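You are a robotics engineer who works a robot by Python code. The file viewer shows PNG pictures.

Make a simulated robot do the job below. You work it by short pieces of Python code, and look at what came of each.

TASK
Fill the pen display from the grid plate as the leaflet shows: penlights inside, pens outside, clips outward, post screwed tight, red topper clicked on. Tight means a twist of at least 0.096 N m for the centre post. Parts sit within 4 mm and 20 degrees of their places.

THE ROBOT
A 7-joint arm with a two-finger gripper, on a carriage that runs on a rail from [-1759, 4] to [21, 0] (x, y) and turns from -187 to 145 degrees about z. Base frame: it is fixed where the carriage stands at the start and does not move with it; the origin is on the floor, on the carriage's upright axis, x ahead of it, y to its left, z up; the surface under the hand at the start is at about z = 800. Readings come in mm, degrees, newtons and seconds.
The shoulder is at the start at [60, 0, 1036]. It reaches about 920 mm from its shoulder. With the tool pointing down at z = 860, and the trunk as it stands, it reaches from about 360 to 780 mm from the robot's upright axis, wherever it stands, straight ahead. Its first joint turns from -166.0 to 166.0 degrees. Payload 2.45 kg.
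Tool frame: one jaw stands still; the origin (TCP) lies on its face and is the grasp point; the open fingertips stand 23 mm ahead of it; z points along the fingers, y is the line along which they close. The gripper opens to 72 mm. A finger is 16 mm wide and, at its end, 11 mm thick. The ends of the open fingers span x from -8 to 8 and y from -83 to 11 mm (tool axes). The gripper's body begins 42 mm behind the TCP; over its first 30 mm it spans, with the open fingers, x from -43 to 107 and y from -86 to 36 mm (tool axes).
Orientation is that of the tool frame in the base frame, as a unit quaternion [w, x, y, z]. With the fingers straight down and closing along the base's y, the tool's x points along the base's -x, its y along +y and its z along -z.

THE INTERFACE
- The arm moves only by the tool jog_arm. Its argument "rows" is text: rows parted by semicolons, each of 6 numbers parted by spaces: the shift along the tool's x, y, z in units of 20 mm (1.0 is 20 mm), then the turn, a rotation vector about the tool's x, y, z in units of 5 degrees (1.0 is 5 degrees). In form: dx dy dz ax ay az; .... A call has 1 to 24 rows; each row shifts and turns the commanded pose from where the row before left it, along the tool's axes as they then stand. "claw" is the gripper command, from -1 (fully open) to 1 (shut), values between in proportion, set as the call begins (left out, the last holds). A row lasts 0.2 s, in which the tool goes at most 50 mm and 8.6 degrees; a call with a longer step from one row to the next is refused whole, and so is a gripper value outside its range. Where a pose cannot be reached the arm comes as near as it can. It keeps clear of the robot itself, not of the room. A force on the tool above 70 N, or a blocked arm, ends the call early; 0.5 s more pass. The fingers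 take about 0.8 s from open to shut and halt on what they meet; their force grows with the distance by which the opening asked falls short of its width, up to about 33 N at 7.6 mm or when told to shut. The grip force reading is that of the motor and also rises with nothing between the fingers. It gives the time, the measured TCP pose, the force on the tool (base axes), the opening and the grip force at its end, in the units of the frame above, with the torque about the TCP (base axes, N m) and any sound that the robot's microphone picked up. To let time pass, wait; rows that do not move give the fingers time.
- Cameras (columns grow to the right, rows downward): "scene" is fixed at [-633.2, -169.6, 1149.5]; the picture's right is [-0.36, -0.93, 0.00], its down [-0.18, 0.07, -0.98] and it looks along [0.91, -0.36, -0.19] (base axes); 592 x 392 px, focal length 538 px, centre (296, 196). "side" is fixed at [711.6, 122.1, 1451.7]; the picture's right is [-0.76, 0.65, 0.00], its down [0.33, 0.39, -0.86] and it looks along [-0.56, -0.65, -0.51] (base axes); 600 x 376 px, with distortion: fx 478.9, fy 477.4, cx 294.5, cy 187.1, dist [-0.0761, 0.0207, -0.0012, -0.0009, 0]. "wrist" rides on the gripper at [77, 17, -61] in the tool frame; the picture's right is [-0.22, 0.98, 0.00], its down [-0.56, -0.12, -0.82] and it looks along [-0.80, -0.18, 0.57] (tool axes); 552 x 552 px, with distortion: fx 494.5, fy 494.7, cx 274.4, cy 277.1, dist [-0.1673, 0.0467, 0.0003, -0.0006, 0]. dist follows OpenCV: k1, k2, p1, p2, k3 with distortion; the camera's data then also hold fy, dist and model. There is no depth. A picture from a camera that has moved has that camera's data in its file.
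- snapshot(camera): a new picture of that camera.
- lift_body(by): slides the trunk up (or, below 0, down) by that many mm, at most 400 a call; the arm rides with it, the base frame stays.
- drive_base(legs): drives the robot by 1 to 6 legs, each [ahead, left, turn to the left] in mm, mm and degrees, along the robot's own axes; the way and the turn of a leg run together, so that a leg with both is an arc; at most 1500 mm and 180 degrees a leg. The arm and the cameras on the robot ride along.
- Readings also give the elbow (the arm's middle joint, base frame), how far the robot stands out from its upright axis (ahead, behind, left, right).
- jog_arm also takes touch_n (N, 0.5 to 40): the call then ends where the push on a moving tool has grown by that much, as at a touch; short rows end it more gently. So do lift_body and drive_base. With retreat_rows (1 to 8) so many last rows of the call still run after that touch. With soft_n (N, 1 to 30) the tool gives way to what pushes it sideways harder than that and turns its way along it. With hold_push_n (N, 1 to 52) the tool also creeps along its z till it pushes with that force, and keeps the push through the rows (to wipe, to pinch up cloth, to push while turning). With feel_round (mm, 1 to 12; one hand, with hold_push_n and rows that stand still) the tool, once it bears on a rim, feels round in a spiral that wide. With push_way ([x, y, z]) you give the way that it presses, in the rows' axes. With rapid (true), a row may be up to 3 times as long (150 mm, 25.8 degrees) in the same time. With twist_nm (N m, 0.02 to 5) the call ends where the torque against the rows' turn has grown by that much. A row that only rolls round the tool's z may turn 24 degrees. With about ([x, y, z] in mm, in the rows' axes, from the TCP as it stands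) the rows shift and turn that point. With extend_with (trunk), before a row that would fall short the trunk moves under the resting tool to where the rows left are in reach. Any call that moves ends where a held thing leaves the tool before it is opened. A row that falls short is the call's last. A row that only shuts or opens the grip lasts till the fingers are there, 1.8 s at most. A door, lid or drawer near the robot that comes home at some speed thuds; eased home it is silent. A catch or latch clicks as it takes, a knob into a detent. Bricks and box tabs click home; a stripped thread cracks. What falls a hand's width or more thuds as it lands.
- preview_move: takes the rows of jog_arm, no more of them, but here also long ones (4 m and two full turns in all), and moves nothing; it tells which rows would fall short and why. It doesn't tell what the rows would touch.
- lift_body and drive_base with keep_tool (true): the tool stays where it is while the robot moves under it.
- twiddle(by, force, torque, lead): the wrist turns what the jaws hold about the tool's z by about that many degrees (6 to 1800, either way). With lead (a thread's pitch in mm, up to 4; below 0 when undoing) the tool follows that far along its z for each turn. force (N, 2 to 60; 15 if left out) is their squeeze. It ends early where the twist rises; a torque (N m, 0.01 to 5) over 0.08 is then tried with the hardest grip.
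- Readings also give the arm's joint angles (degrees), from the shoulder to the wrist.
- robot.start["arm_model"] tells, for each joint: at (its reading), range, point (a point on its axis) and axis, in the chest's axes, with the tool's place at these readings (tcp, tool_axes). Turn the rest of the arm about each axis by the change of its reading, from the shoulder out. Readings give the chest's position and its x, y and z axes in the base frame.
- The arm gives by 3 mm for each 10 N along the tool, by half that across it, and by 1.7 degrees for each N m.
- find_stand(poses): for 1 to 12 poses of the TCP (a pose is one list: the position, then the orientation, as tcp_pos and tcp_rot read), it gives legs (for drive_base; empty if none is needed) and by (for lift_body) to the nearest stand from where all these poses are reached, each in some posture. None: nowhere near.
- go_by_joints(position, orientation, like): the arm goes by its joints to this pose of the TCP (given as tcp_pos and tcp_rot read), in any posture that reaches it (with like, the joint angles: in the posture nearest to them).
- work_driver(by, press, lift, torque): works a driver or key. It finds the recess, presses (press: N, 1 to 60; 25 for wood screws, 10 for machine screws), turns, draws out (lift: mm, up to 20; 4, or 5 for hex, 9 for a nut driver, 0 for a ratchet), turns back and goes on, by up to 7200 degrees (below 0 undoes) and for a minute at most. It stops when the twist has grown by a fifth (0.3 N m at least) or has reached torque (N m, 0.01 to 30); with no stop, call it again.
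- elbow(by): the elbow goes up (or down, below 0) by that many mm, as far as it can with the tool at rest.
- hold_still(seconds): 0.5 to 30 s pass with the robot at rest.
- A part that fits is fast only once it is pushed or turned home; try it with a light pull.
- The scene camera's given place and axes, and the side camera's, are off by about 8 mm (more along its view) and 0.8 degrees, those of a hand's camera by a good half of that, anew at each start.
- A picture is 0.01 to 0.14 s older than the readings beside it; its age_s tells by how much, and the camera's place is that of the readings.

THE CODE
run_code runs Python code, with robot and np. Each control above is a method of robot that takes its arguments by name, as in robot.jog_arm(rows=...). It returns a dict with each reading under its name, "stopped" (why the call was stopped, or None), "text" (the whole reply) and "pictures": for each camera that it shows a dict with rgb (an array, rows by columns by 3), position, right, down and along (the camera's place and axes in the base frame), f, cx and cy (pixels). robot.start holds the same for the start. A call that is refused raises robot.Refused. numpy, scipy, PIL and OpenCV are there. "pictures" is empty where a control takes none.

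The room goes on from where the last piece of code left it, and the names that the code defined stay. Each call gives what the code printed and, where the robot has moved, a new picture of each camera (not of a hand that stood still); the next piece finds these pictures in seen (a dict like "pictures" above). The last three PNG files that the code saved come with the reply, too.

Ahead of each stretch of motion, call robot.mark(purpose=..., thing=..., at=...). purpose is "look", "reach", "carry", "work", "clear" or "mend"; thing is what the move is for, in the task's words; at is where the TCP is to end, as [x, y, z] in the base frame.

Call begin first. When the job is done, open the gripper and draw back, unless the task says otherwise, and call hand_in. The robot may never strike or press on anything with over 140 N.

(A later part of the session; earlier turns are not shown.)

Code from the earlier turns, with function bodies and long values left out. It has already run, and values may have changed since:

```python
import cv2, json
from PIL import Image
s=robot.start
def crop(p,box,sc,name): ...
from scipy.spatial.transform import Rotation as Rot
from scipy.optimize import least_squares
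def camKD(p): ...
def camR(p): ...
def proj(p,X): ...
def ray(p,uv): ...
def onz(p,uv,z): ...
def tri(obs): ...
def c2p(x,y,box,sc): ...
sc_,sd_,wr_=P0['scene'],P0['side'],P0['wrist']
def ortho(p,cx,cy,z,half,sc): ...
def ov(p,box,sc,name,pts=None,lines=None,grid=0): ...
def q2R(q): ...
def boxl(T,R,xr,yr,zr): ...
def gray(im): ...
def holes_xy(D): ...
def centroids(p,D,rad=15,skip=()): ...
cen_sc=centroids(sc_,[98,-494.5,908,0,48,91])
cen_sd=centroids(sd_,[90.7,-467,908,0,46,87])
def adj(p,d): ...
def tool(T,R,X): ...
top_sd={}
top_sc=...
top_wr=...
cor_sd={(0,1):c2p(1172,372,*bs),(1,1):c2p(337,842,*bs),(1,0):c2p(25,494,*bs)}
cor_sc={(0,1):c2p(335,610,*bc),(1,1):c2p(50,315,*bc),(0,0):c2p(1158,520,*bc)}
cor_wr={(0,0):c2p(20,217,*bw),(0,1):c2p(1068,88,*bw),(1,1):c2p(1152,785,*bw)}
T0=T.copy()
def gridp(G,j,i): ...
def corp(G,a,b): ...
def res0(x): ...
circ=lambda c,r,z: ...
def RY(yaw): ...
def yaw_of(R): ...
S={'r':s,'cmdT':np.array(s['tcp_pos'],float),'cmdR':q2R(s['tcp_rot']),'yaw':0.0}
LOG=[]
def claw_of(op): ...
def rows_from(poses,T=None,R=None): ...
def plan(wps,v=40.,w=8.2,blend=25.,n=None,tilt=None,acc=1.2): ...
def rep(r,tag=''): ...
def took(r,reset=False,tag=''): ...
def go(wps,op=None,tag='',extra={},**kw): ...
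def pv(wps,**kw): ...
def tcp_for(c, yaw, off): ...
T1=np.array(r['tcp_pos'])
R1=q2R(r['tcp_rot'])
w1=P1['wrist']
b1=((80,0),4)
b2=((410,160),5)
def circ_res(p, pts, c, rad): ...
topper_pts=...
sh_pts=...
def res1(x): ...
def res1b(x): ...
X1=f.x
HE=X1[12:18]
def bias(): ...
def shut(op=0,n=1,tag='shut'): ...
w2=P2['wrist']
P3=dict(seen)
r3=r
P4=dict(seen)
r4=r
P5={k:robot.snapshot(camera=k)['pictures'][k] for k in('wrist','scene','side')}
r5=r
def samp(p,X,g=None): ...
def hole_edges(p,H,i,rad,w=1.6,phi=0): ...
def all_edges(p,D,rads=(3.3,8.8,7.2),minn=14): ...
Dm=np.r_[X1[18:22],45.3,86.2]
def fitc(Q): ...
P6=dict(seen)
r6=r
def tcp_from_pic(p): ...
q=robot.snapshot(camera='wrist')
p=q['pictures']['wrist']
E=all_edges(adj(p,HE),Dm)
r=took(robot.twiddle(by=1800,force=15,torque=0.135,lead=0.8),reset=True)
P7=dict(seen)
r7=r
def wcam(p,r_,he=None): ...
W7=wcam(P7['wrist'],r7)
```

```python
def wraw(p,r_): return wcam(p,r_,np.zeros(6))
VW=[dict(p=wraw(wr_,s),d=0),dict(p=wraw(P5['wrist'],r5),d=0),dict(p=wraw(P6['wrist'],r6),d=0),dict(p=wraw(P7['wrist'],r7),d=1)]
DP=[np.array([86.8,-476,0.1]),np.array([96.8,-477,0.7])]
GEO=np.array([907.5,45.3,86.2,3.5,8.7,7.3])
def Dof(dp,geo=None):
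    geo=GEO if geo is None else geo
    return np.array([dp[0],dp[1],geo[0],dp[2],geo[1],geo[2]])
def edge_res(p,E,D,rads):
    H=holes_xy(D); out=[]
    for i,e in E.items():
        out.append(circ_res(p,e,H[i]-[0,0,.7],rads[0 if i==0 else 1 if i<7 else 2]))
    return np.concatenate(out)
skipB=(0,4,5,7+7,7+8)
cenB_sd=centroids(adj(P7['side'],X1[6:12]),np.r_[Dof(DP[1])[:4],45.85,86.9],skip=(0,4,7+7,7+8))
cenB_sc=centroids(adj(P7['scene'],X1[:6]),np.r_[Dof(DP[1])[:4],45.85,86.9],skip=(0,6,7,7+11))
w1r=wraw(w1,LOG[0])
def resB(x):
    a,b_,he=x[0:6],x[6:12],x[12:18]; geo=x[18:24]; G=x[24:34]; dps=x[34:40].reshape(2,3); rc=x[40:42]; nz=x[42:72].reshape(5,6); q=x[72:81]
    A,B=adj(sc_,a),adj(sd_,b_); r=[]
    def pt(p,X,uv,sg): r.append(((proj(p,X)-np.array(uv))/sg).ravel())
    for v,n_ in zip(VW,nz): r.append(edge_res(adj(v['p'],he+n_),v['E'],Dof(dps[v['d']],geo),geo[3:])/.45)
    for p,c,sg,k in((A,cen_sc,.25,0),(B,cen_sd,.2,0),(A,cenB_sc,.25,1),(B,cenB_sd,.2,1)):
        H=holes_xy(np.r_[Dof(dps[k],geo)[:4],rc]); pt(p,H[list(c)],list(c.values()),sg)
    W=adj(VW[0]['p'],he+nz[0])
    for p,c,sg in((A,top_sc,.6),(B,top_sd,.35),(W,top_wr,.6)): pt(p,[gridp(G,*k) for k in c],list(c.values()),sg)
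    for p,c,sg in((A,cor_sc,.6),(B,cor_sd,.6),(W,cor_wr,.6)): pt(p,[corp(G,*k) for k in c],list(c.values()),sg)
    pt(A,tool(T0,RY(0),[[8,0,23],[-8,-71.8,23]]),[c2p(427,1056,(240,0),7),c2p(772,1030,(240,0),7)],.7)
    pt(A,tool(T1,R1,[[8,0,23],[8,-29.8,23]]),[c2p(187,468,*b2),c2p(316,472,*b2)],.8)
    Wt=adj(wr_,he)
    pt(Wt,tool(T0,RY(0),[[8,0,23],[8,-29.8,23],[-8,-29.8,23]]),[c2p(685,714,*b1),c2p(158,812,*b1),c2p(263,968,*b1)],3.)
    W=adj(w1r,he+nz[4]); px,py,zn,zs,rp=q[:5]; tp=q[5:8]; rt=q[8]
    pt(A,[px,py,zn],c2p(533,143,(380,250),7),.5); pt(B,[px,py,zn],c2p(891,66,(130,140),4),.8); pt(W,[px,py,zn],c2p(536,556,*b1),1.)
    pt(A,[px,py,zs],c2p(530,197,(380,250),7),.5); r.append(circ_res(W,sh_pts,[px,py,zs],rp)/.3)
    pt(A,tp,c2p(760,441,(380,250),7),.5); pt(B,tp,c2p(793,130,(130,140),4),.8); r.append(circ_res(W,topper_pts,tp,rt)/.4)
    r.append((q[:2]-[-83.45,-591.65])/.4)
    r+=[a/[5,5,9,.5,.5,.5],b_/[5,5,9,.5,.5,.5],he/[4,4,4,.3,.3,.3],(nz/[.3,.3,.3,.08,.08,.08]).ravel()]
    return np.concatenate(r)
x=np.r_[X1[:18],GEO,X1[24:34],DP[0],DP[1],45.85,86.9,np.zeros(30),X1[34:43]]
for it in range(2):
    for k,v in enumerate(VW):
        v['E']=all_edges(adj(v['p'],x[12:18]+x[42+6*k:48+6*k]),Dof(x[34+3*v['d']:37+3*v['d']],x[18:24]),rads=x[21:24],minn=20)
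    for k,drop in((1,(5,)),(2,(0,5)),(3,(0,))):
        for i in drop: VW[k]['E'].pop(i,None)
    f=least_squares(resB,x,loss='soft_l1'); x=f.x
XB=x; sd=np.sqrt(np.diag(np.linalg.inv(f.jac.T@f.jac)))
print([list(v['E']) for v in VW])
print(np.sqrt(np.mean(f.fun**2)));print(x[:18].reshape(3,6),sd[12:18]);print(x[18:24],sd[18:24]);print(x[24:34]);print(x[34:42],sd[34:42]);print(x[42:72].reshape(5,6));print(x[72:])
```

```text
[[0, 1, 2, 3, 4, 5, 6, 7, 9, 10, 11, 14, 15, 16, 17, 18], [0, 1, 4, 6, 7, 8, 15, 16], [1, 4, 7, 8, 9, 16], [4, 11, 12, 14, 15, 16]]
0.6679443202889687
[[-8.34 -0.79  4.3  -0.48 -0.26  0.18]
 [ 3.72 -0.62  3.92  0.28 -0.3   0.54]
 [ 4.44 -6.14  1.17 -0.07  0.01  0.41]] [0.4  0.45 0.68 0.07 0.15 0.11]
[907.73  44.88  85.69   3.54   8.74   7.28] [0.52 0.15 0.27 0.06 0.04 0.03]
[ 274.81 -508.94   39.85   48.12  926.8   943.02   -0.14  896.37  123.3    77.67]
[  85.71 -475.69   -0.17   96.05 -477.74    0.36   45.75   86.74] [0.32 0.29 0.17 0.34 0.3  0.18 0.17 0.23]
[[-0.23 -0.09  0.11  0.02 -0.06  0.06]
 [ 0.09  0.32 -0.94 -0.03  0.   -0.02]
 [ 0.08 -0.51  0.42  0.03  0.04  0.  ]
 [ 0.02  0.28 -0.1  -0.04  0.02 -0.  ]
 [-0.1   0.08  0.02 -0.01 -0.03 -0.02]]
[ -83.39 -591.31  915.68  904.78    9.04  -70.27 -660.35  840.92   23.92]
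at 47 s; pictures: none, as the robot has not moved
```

```python
HE=XB[12:18].copy(); CA,CB=XB[:6].copy(),XB[6:12].copy(); GEO=XB[18:24].copy(); GR=XB[24:34].copy(); DPn=XB[37:40].copy()
A,B=adj(sc_,CA),adj(sd_,CB)
print(S['yaw'])
S['yaw']=yaw_of(S['cmdR']); yw=S['yaw']
c=S['cmdT']; a1=tcp_for(DPn,yw,13); a2=tcp_for(DPn,yw,9.2)
robot.mark(purpose='mend',thing='centre post',at=[*a2,977])
r=go([[c[0],c[1],c[2]+8,yw],[*a1,c[2]+8,yw],[*a1,984,yw],[*a2,977,yw]],op=32,v=14,blend=[4,5,4])
W=wcam(robot.snapshot(camera='wrist')['pictures']['wrist'],r)
ov(W,(90,0,370,420),2.5,'a.png',lines=[circ(DPn,9,985),circ(DPn,4,995.8),circ(DPn,9,912)])
print(q2R(r['tcp_rot']).T@(np.r_[DPn[:2],977]-r['tcp_pos']))
```

```text
-159.2626265627425
 t 49.1 tcp [  98.5 -485.1  977.2] yaw -159.27 zax [-0.08  0.45] F [0.2, -1.9, -0.1] M [-0.07, 0.01, 0.04] op 32.1 0.2 j [49.7, 40.8, -52.4, 106.2, 22.8, 63.1, 21.6] stop None
    {"joints allow a turn about the tool's z of": [230.0, -270.0]}
[ 0.32 -7.75  0.26]
at 49 s; pictures: scene, wrist, side, a.png
```

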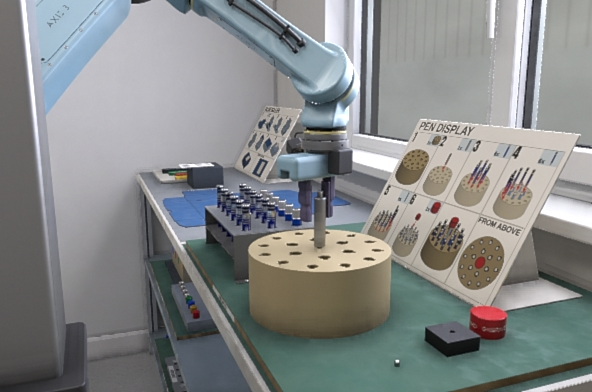

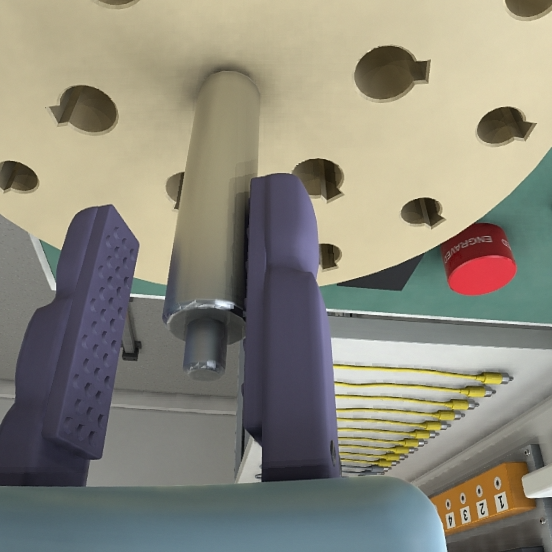

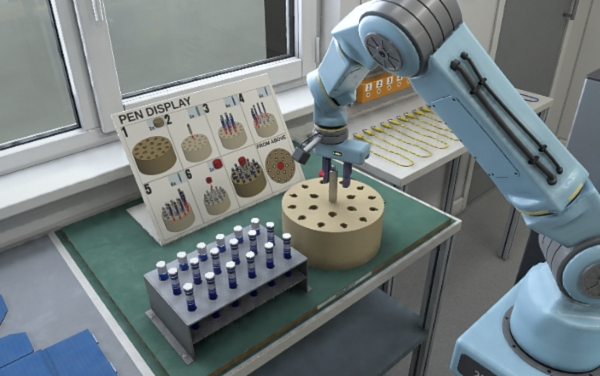

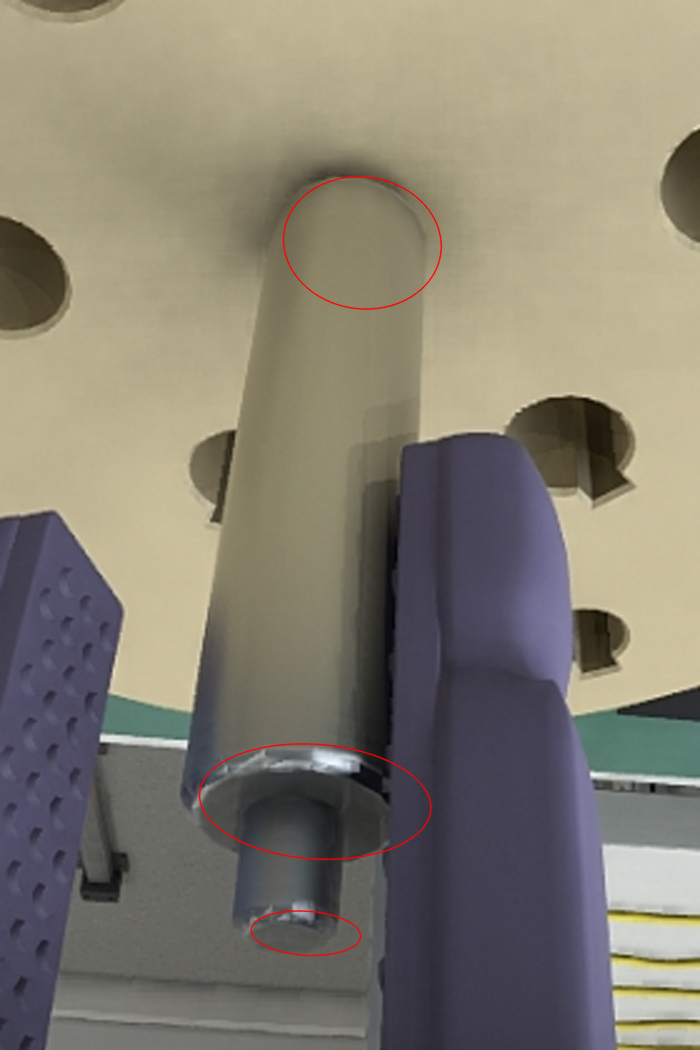

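```python
def fit_disp(W,dp,drop=(0,),verbose=True,geo=None):
    geo=GEO if geo is None else geo
    dp=np.array(dp,float)
    for it in range(3):
        E=all_edges(W,Dof(dp,geo),rads=geo[3:],minn=20)
        for i in drop: E.pop(i,None)
        f=least_squares(lambda d:edge_res(W,E,Dof(d,geo),geo[3:]),dp,loss='soft_l1',f_scale=.2); dp=f.x
    if verbose: print('display',dp,list(E),'rms %.2f'%np.sqrt(np.mean(f.fun**2)))
    return dp,E
p8=robot.snapshot(camera='wrist')['pictures']['wrist']; r8=r
for p in (P7['wrist'],p8):
    t_,R_=tcp_from_pic(p); print(t_,'%.2f'%yaw_of(R_),np.degrees(R_[:2,2]))
d8,_=fit_disp(wcam(p8,r8),DPn)
t_,R_=tcp_from_pic(p8); print(R_.T@(np.r_[d8[:2],977]-r['tcp_pos']))
ov(wcam(p8,r8),(130,280,290,410),7,'a.png',lines=[circ(d8,9,984.5),circ(d8,4,995)])
ov(wcam(P4['wrist'],r4),(130,280,290,410),7,'b.png',lines=[tool(np.array(r4['tcp_pos']),tcp_from_pic(P4['wrist'])[1],circ([0,-8.6],9,-7.5)),tool(np.array(r4['tcp_pos']),tcp_from_pic(P4['wrist'])[1],circ([0,-8.6],4,-18))])
```

```text
[  84.92 -474.79 1018.88] -159.47 [-0.01 -1.2 ]
[  96.58 -486.55  976.7 ] -159.46 [-0.05  0.35]
display [  95.48 -476.22    0.36] [2, 5, 11, 15, 16] rms 0.18
[ 0.29 -9.37  0.26]
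at 49 s; pictures: a.png, b.png
```

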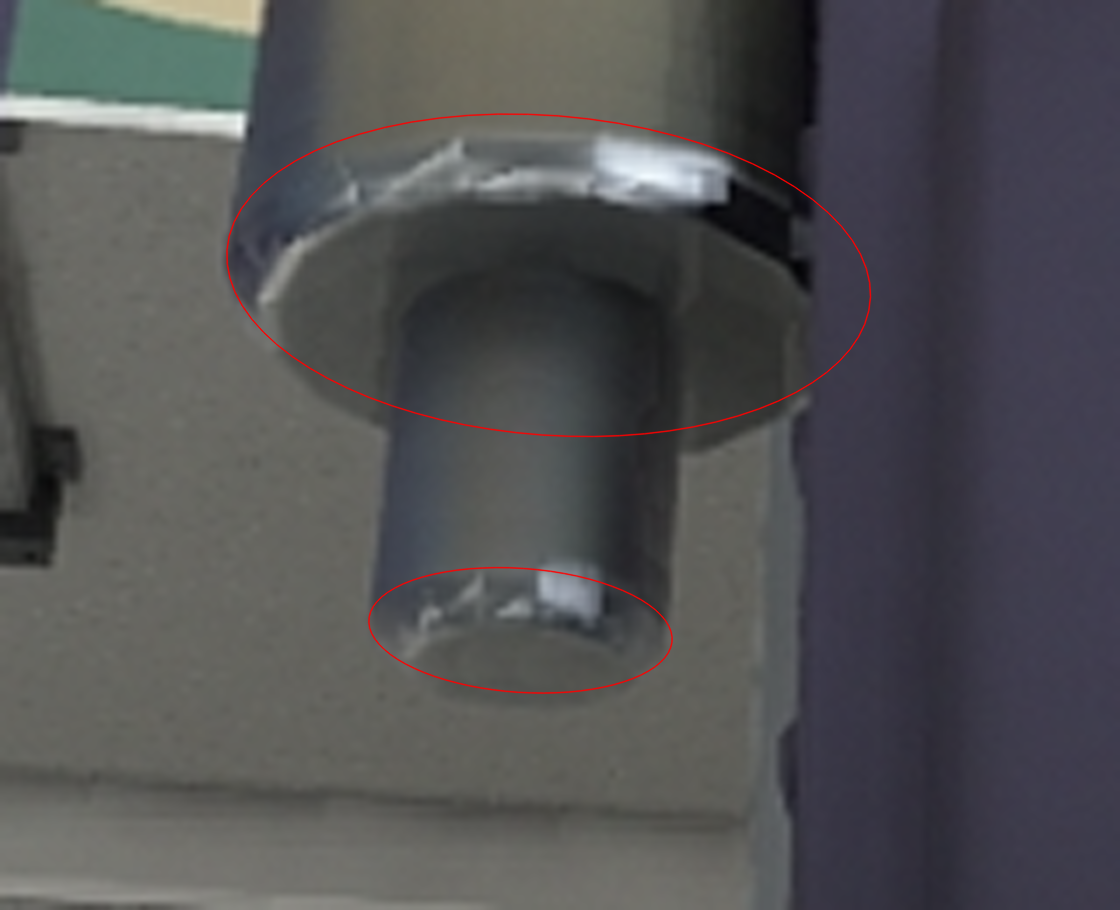

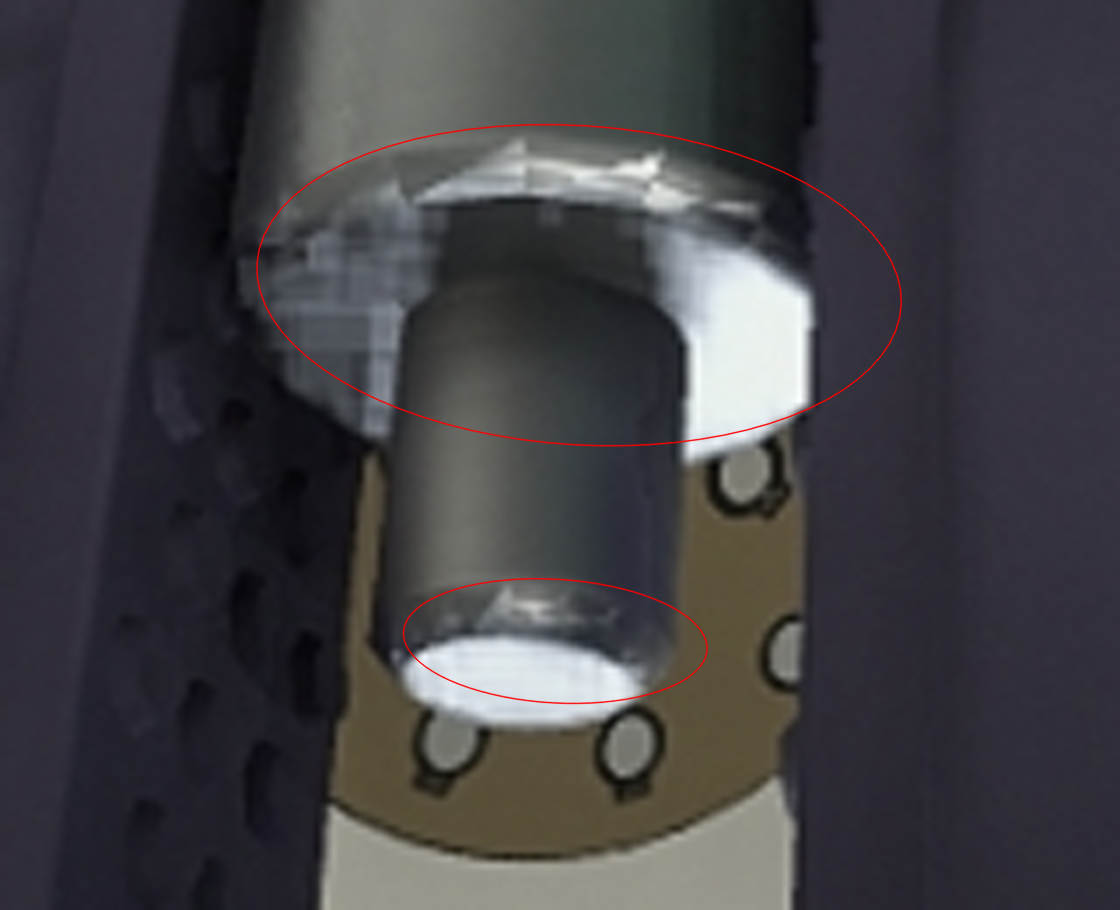

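```python
RC=XB[40:42].copy()
def disp_fixed(pics,dp,skip_sc=(0,6,7,18),skip_sd=(0,4,14,15),verbose=True):
    a,b_=adj(pics['scene'],CA),adj(pics['side'],CB); D=np.r_[Dof(dp)[:4],RC]
    ca,cb=centroids(a,D,skip=skip_sc),centroids(b_,D,skip=skip_sd)
    def rs(d,which):
        H=holes_xy(np.r_[Dof(d)[:4],RC]); o=[]
        if which&1: o.append((proj(a,H[list(ca)])-np.array(list(ca.values()))).ravel())
        if which&2: o.append((proj(b_,H[list(cb)])-np.array(list(cb.values()))).ravel())
        return np.concatenate(o)
    out=[least_squares(rs,dp,args=(w_,),loss='soft_l1',f_scale=.2).x for w_ in(1,2,3)]
    if verbose: print('fixed cams',*out)
    return out[2]
disp_fixed(P7,DPn); P8=dict(seen); disp_fixed(P8,DPn);
print(robot.hold_still(seconds=0.5)['text'])
```

```text
fixed cams [  96.13 -477.82    0.25] [  96.02 -477.78    0.45] [  96.05 -477.75    0.36]
fixed cams [  96.05 -477.76    0.24] [  96.05 -477.68    0.44] [  96.03 -477.7     0.36]
time_s: 49.6
tcp_pos: [98.5, -485.1, 977.2]
tcp_rot: [-0.004, 0.984, 0.18, 0.0]
force: [1.2, -2.7, 0.5]
mean force: [0.17, -1.98, -0.51]
moment: [-0.05, -0.03, -0.02]
opening: 32.1
grip_force: 0.0
joint angles: [49.7, 40.8, -52.4, 106.2, 22.8, 63.1, 21.6]
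elbow: [220.3, -234.8, 1328.1]
trunk travel left (down, up): [-520.0, 70.0]
robot x, y, heading: [-0.2, 3.1, 0.0]
stands out: [298.0, 1969.0, 219.0, 552.0]
chest position: [0.5, 1.1, 1035.7]
chest axes: [[1.0, 0.0, 0.0], [0.0, 1.0, 0.0002], [0.0, -0.0002, 1.0]]
at 50 s; pictures: scene, wrist, side
```

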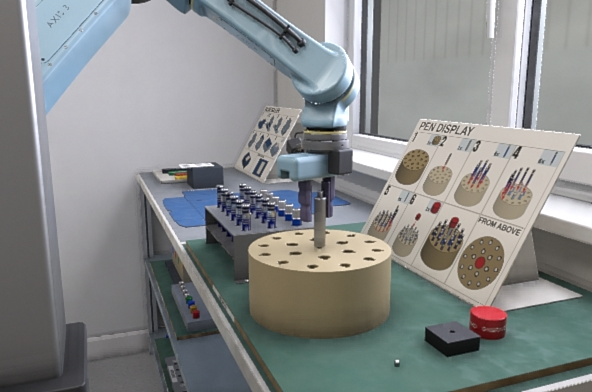

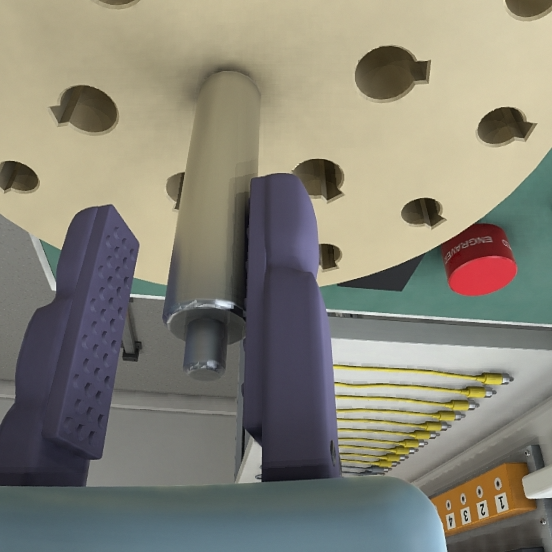

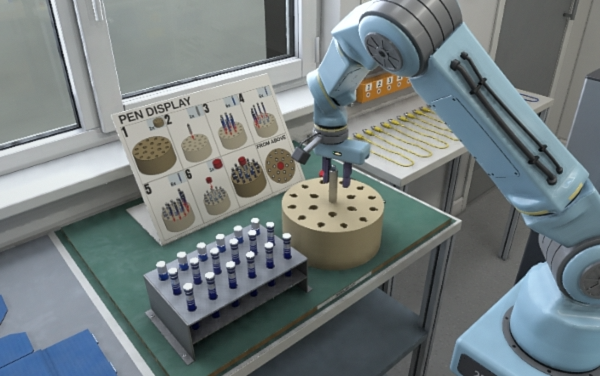

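```python
S['cmdR']=tcp_from_pic(p8)[1]; S['yaw']=yaw_of(S['cmdR']); yw=S['yaw']
robot.mark(purpose='work',thing='centre post',at=[*tcp_for(DPn,yw-120,8.8),977])
r=go([[*(S['cmdT']+S['cmdR']@np.array([0,0.2,0])),yw]],n=1,op=15.2)
AB=[0,-8.8,0]
def stroke(deg,step=24,op=None,tag='stroke',about=None,**kw):
    about=AB if about is None else about
    n=int(np.ceil(abs(deg)/step-1e-6)); a=dict(rows='; '.join(['0 0 0 0 0 %.4f'%(deg/n/5)]*n),about=about,**kw)
    if op is not None: a['claw']=claw_of(op)
    r=robot.jog_arm(**a)
    ax=S['cmdT']+S['cmdR']@about; S['cmdR']=S['cmdR']@Rot.from_euler('z',deg,degrees=True).as_matrix(); S['cmdT']=ax-S['cmdR']@about; S['yaw']-=deg
    took(r,tag=tag); print('   axis by reading',np.array(r['tcp_pos'])+q2R(r['tcp_rot'])@about)
    return r
r=stroke(115,soft_n=2,twist_nm=0.08)
print(r['text'])
```

```text
t 50.2 tcp [  98.4 -484.9  977.1] yaw -159.27 zax [-0.23 -0.04] F [-0.1, -1.1, 0.2] M [-0.01, 0.0, 0.01] op 17.4 7.6 j [49.5, 40.7, -52.6, 106.5, 23.2, 62.3, 21.7] stop None
    {"joints allow a turn about the tool's z of": [230.0, -270.0]}
Traceback (most recent call last):
  File "code29", line 14, in <module>
    r=stroke(115,soft_n=2,twist_nm=0.08)
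  File "code29", line 10, in stroke
    r=robot.jog_arm(**a)
Refused: row 1 steps farther than a row can; nothing moved
at 50 s; pictures: scene, wrist, side
```

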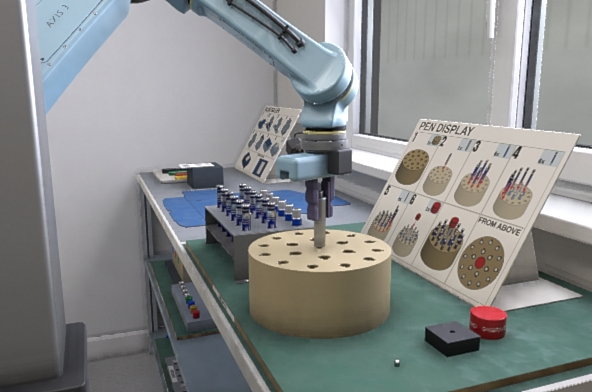

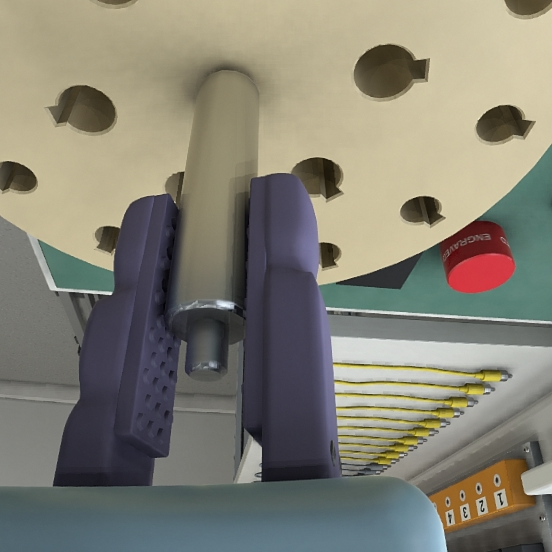

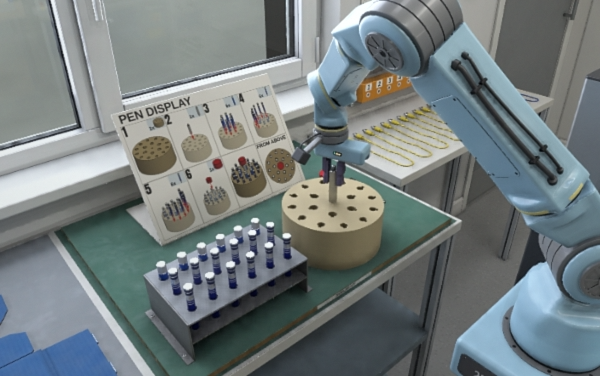

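```python
r=stroke(119,step=8.5,soft_n=2,twist_nm=0.08)
print(r['text'])
def look(cams=('wrist','scene','side')): return {k:robot.snapshot(camera=k)['pictures'][k] for k in cams}
Pk=look(); disp_fixed(Pk,DPn); fit_disp(wcam(Pk['wrist'],r),DPn); t_,R_=tcp_from_pic(Pk['wrist']); print(t_,yaw_of(R_),np.degrees(R_[:2,2]),S['cmdT'])
```

```text
stroke t 54.2 tcp [  87.1 -476.1  978. ] yaw 81.49 zax [0. 0.] F [-0.2, 1.5, -0.1] M [0.01, -0.01, 0.07] op 17.4 8.5 j [38.7, 61.0, -82.5, 108.7, 37.9, 89.0, 110.5] stop None
    {"joints allow a turn about the tool's z of": [120.0, -360.0]}
   axis by reading [  95.8 -477.4  978. ]
time_s: 54.2
tcp_pos: [87.1, -476.1, 978.0]
tcp_rot: [0.0, -0.653, 0.758, 0.0]
force: [-0.2, 1.5, -0.1]
moment: [0.01, -0.01, 0.07]
opening: 17.4
grip_force: 8.5
joint angles: [38.7, 61.0, -82.5, 108.7, 37.9, 89.0, 110.5]
elbow: [314.9, -253.0, 1226.4]
joints allow a turn about the tool's z of: [120.0, -360.0]
trunk travel left (down, up): [-520.0, 70.0]
robot x, y, heading: [-0.2, 3.1, 0.0]
stands out: [400.0, 1969.0, 219.0, 580.0]
chest position: [0.5, 1.2, 1035.7]
chest axes: [[1.0, 0.0, 0.0], [0.0, 1.0, 0.0], [0.0, 0.0, 1.0]]
fixed cams [  96.02 -477.76    0.3 ] [  96.07 -477.72    0.49] [  96.03 -477.73    0.41]
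display [  96.19 -476.8     0.35] [3, 6, 7, 11, 12] rms 0.36
[  87.71 -474.12  976.36] 81.368948291988 [-0.01  0.05] [  87.59 -477.    977.  ]
at 54 s; pictures: scene, wrist, side
```

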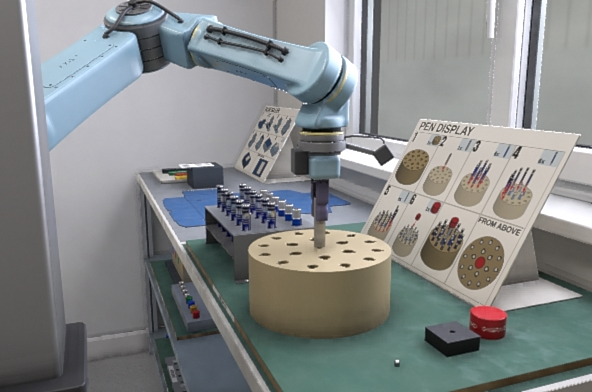

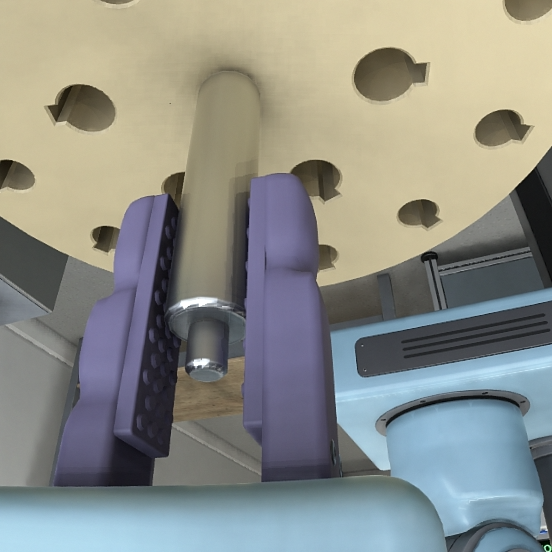

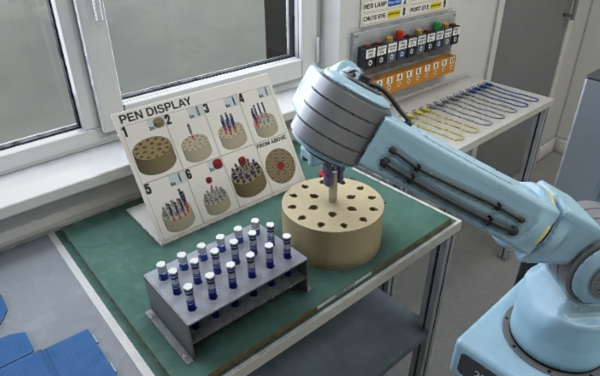

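```python
def meanFM(n=3):
    F=[];M=[]
    for k in range(n):
        q=robot.hold_still(seconds=0.5); F.append(q['mean force']); M.append(q['moment'])
    F=np.mean(F,0); Mm=np.mean(M,0); print('F',F,'M',np.array(M).T.tolist()); return F,Mm
meanFM(2)
def footimg(ps,name='a.png'):
    ims=[cv2.resize(np.ascontiguousarray(p['rgb'][185:262,303:337]),None,fx=12,fy=12,interpolation=cv2.INTER_CUBIC) for p in ps]
    Image.fromarray(np.hstack(ims)).save(name)
footimg([P7['scene'],P8['scene'],Pk['scene']])
```

```text
F [ 0.21  2.09 -0.08] M [[-0.01, 0.0], [0.06, 0.02], [0.0, -0.01]]
at 55 s; pictures: scene, wrist, side, a.png
```

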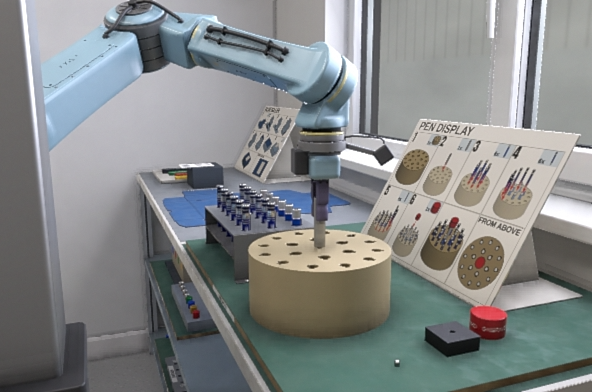

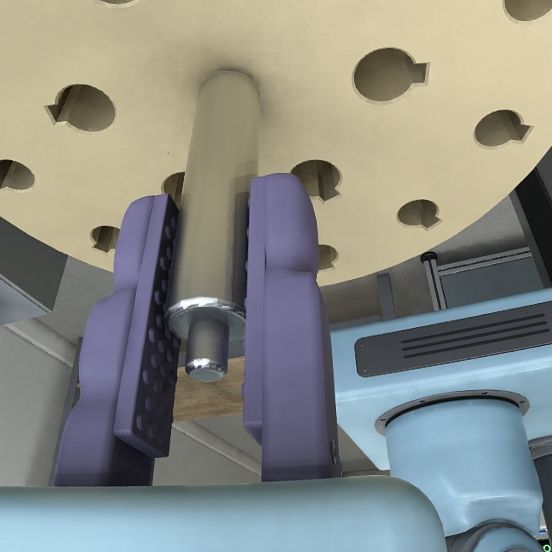

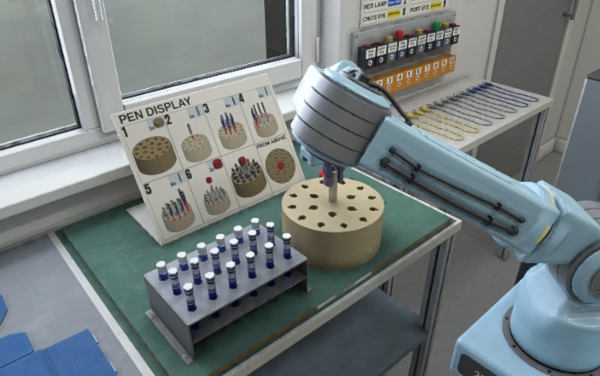

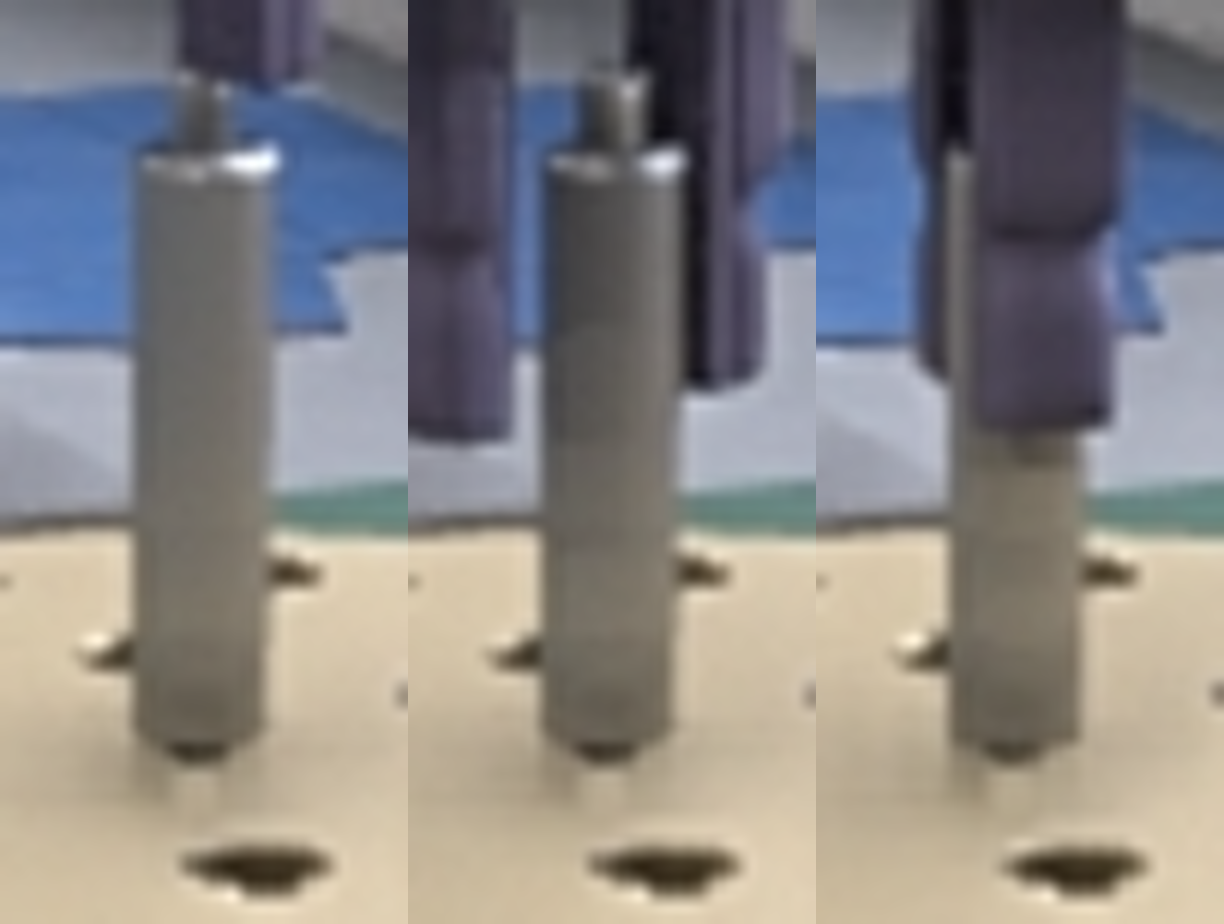

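```python
def swing_back(deg,clear=3.5,step=17,op=25.5):
    T_,R_=S['cmdT'].copy(),S['cmdR'].copy(); ax=T_+R_@AB
    n=int(np.ceil(deg/step))+1; k=np.arange(n)+.5; wt=np.minimum(1,np.minimum(k,n-k)/1.0); an=np.cumsum(wt)/wt.sum()*deg
    off=np.array([0,AB[1]-clear,0]); poses=[(T_,R_),(ax-R_@off,R_)]
    for a in an:
        Rn=R_@Rot.from_euler('z',-a,degrees=True).as_matrix(); poses.append((ax-Rn@off,Rn))
    poses.append((ax-Rn@(np.array(AB)+[0,-1.2,0]),Rn)); poses.append((ax-Rn@AB,Rn)); assert len(poses)<=24
    r=robot.jog_arm(rows=rows_from(poses),claw=claw_of(op),rapid=True)
    S['cmdT'],S['cmdR']=poses[-1]; S['yaw']+=deg
    return took(r,tag='back')
def screw(deg=195.5,op=14.8,tw=0.08,step=8.5,soft=2):
    n=int(np.ceil(deg/step-1e-6))
    a=dict(rows='; '.join(['0 0 0 0 0 0']+['0 0 0 0 0 %.4f'%(deg/n/5)]*n),about=AB,claw=claw_of(op),twist_nm=tw)
    if soft: a['soft_n']=soft
    r=robot.jog_arm(**a)
    ax=S['cmdT']+S['cmdR']@AB; S['cmdR']=S['cmdR']@Rot.from_euler('z',deg,degrees=True).as_matrix(); S['cmdT']=ax-S['cmdR']@AB; S['yaw']-=deg
    took(r,tag='screw'); print('   axis by reading',np.array(r['tcp_pos'])+q2R(r['tcp_rot'])@AB)
    return r
robot.mark(purpose='work',thing='centre post',at=[*tcp_for(DPn,-205,8.8),977])
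r=swing_back(268)
Pk=look(); disp_fixed(Pk,DPn); fit_disp(wcam(Pk['wrist'],r),DPn)
```

```text
back t 59.9 tcp [  98.1 -468.6  977.9] yaw -10.21 zax [0. 0.] F [0.6, 1.2, 1.2] M [0.01, -0.02, 0.02] op 25.7 0.1 j [79.3, 28.4, -8.2, 110.0, -7.0, 49.0, -93.4] stop None
    {"joints allow a turn about the tool's z of": [360.0, -120.0]}
fixed cams [  96.14 -477.85    0.25] [  96.05 -477.72    0.47] [  96.03 -477.75    0.38]
display [  96.36 -477.65    0.38] [1, 4, 5, 8, 9, 16] rms 0.22
at 60 s; pictures: scene, wrist, side
```

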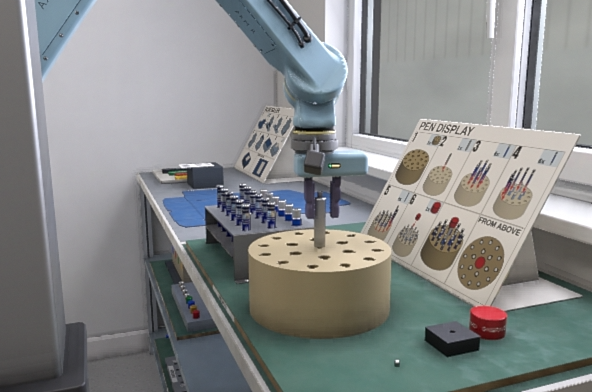

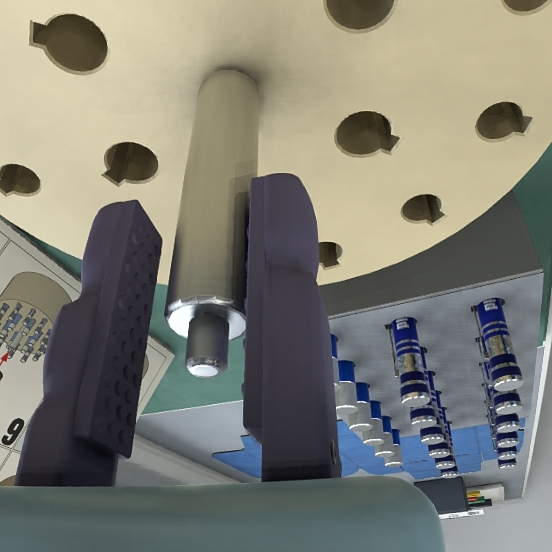

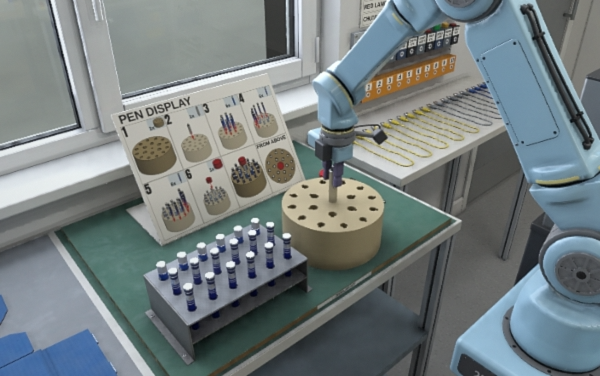

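```python
KEEP=[(Pk['wrist'],r,S['cmdT'].copy())]
FT=[Pk['scene']]; WT=[Pk['wrist']]
def check(r):
    Pk=look(); d=disp_fixed(Pk,DPn); KEEP.append((Pk['wrist'],r,S['cmdT'].copy())); return Pk,np.linalg.norm(d[:2]-DPn[:2])
for k in range(2):
    r=screw(); Pk,mv=check(r)
    if r['stopped'] or mv>.7: break
    r=swing_back(195.5); Pk,mv=check(r); FT.append(Pk['scene']); WT.append(Pk['wrist'])
    if r['stopped'] or mv>.7: break
footimg(FT[-3:])
Image.fromarray(np.hstack([cv2.resize(np.ascontiguousarray(p['rgb'][50:400,155:275]),None,fx=3,fy=3,interpolation=cv2.INTER_CUBIC) for p in WT[-3:]])).save('b.png')
```

```text
screw t 66.1 tcp [  92.7 -484.9  977.8] yaw 153.99 zax [ 0.11 -0.03] F [1.6, -0.1, 0.3] M [0.02, 0.03, 0.0] op 17.8 9.9 j [45.4, 45.8, -62.3, 106.7, 29.2, 68.9, 58.7] stop None
    {"joints allow a turn about the tool's z of": [190.0, -310.0]}
   axis by reading [  96.56 -476.99  977.8 ]
fixed cams [  96.06 -477.8     0.24] [  96.07 -477.71    0.46] [  96.04 -477.73    0.36]
back t 70.0 tcp [  96.5 -468.9  978.9] yaw -10.33 zax [-0.11  0.01] F [0.4, 1.4, -0.5] M [0.0, -0.01, 0.0] op 25.8 0.0 j [80.3, 28.4, -6.8, 109.9, -8.2, 49.1, -92.4] stop None
    {"joints allow a turn about the tool's z of": [360.0, -120.0]}
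fixed cams [  96.09 -477.76    0.34] [  96.02 -477.72    0.48] [  96.03 -477.71    0.42]
screw t 75.4 tcp [  91.6 -485.2  978.1] yaw 153.18 zax [ 0.11 -0.03] F [4.1, 0.1, -0.2] M [0.04, 0.05, 0.0] op 17.1 9.0 j [45.9, 45.1, -61.2, 106.7, 28.6, 68.1, 60.4] stop None
    {"joints allow a turn about the tool's z of": [190.0, -310.0]}
   axis by reading [  95.57 -477.35  978.1 ]
fixed cams [  96.06 -477.81    0.24] [  96.06 -477.69    0.47] [  96.02 -477.72    0.37]
back t 79.3 tcp [  95.6 -467.9  979.1] yaw -11.25 zax [-0.13 -0.1 ] F [0.1, -0.7, 0.4] M [0.0, 0.0, 0.0] op 25.1 0.1 j [80.9, 28.2, -6.0, 110.2, -8.7, 48.6, -90.7] stop None
    {"joints allow a turn about the tool's z of": [360.0, -120.0]}
fixed cams [  96.09 -477.77    0.34] [  96.02 -477.7     0.48] [  96.02 -477.71    0.42]
at 79 s; pictures: scene, wrist, side, a.png, b.png
```

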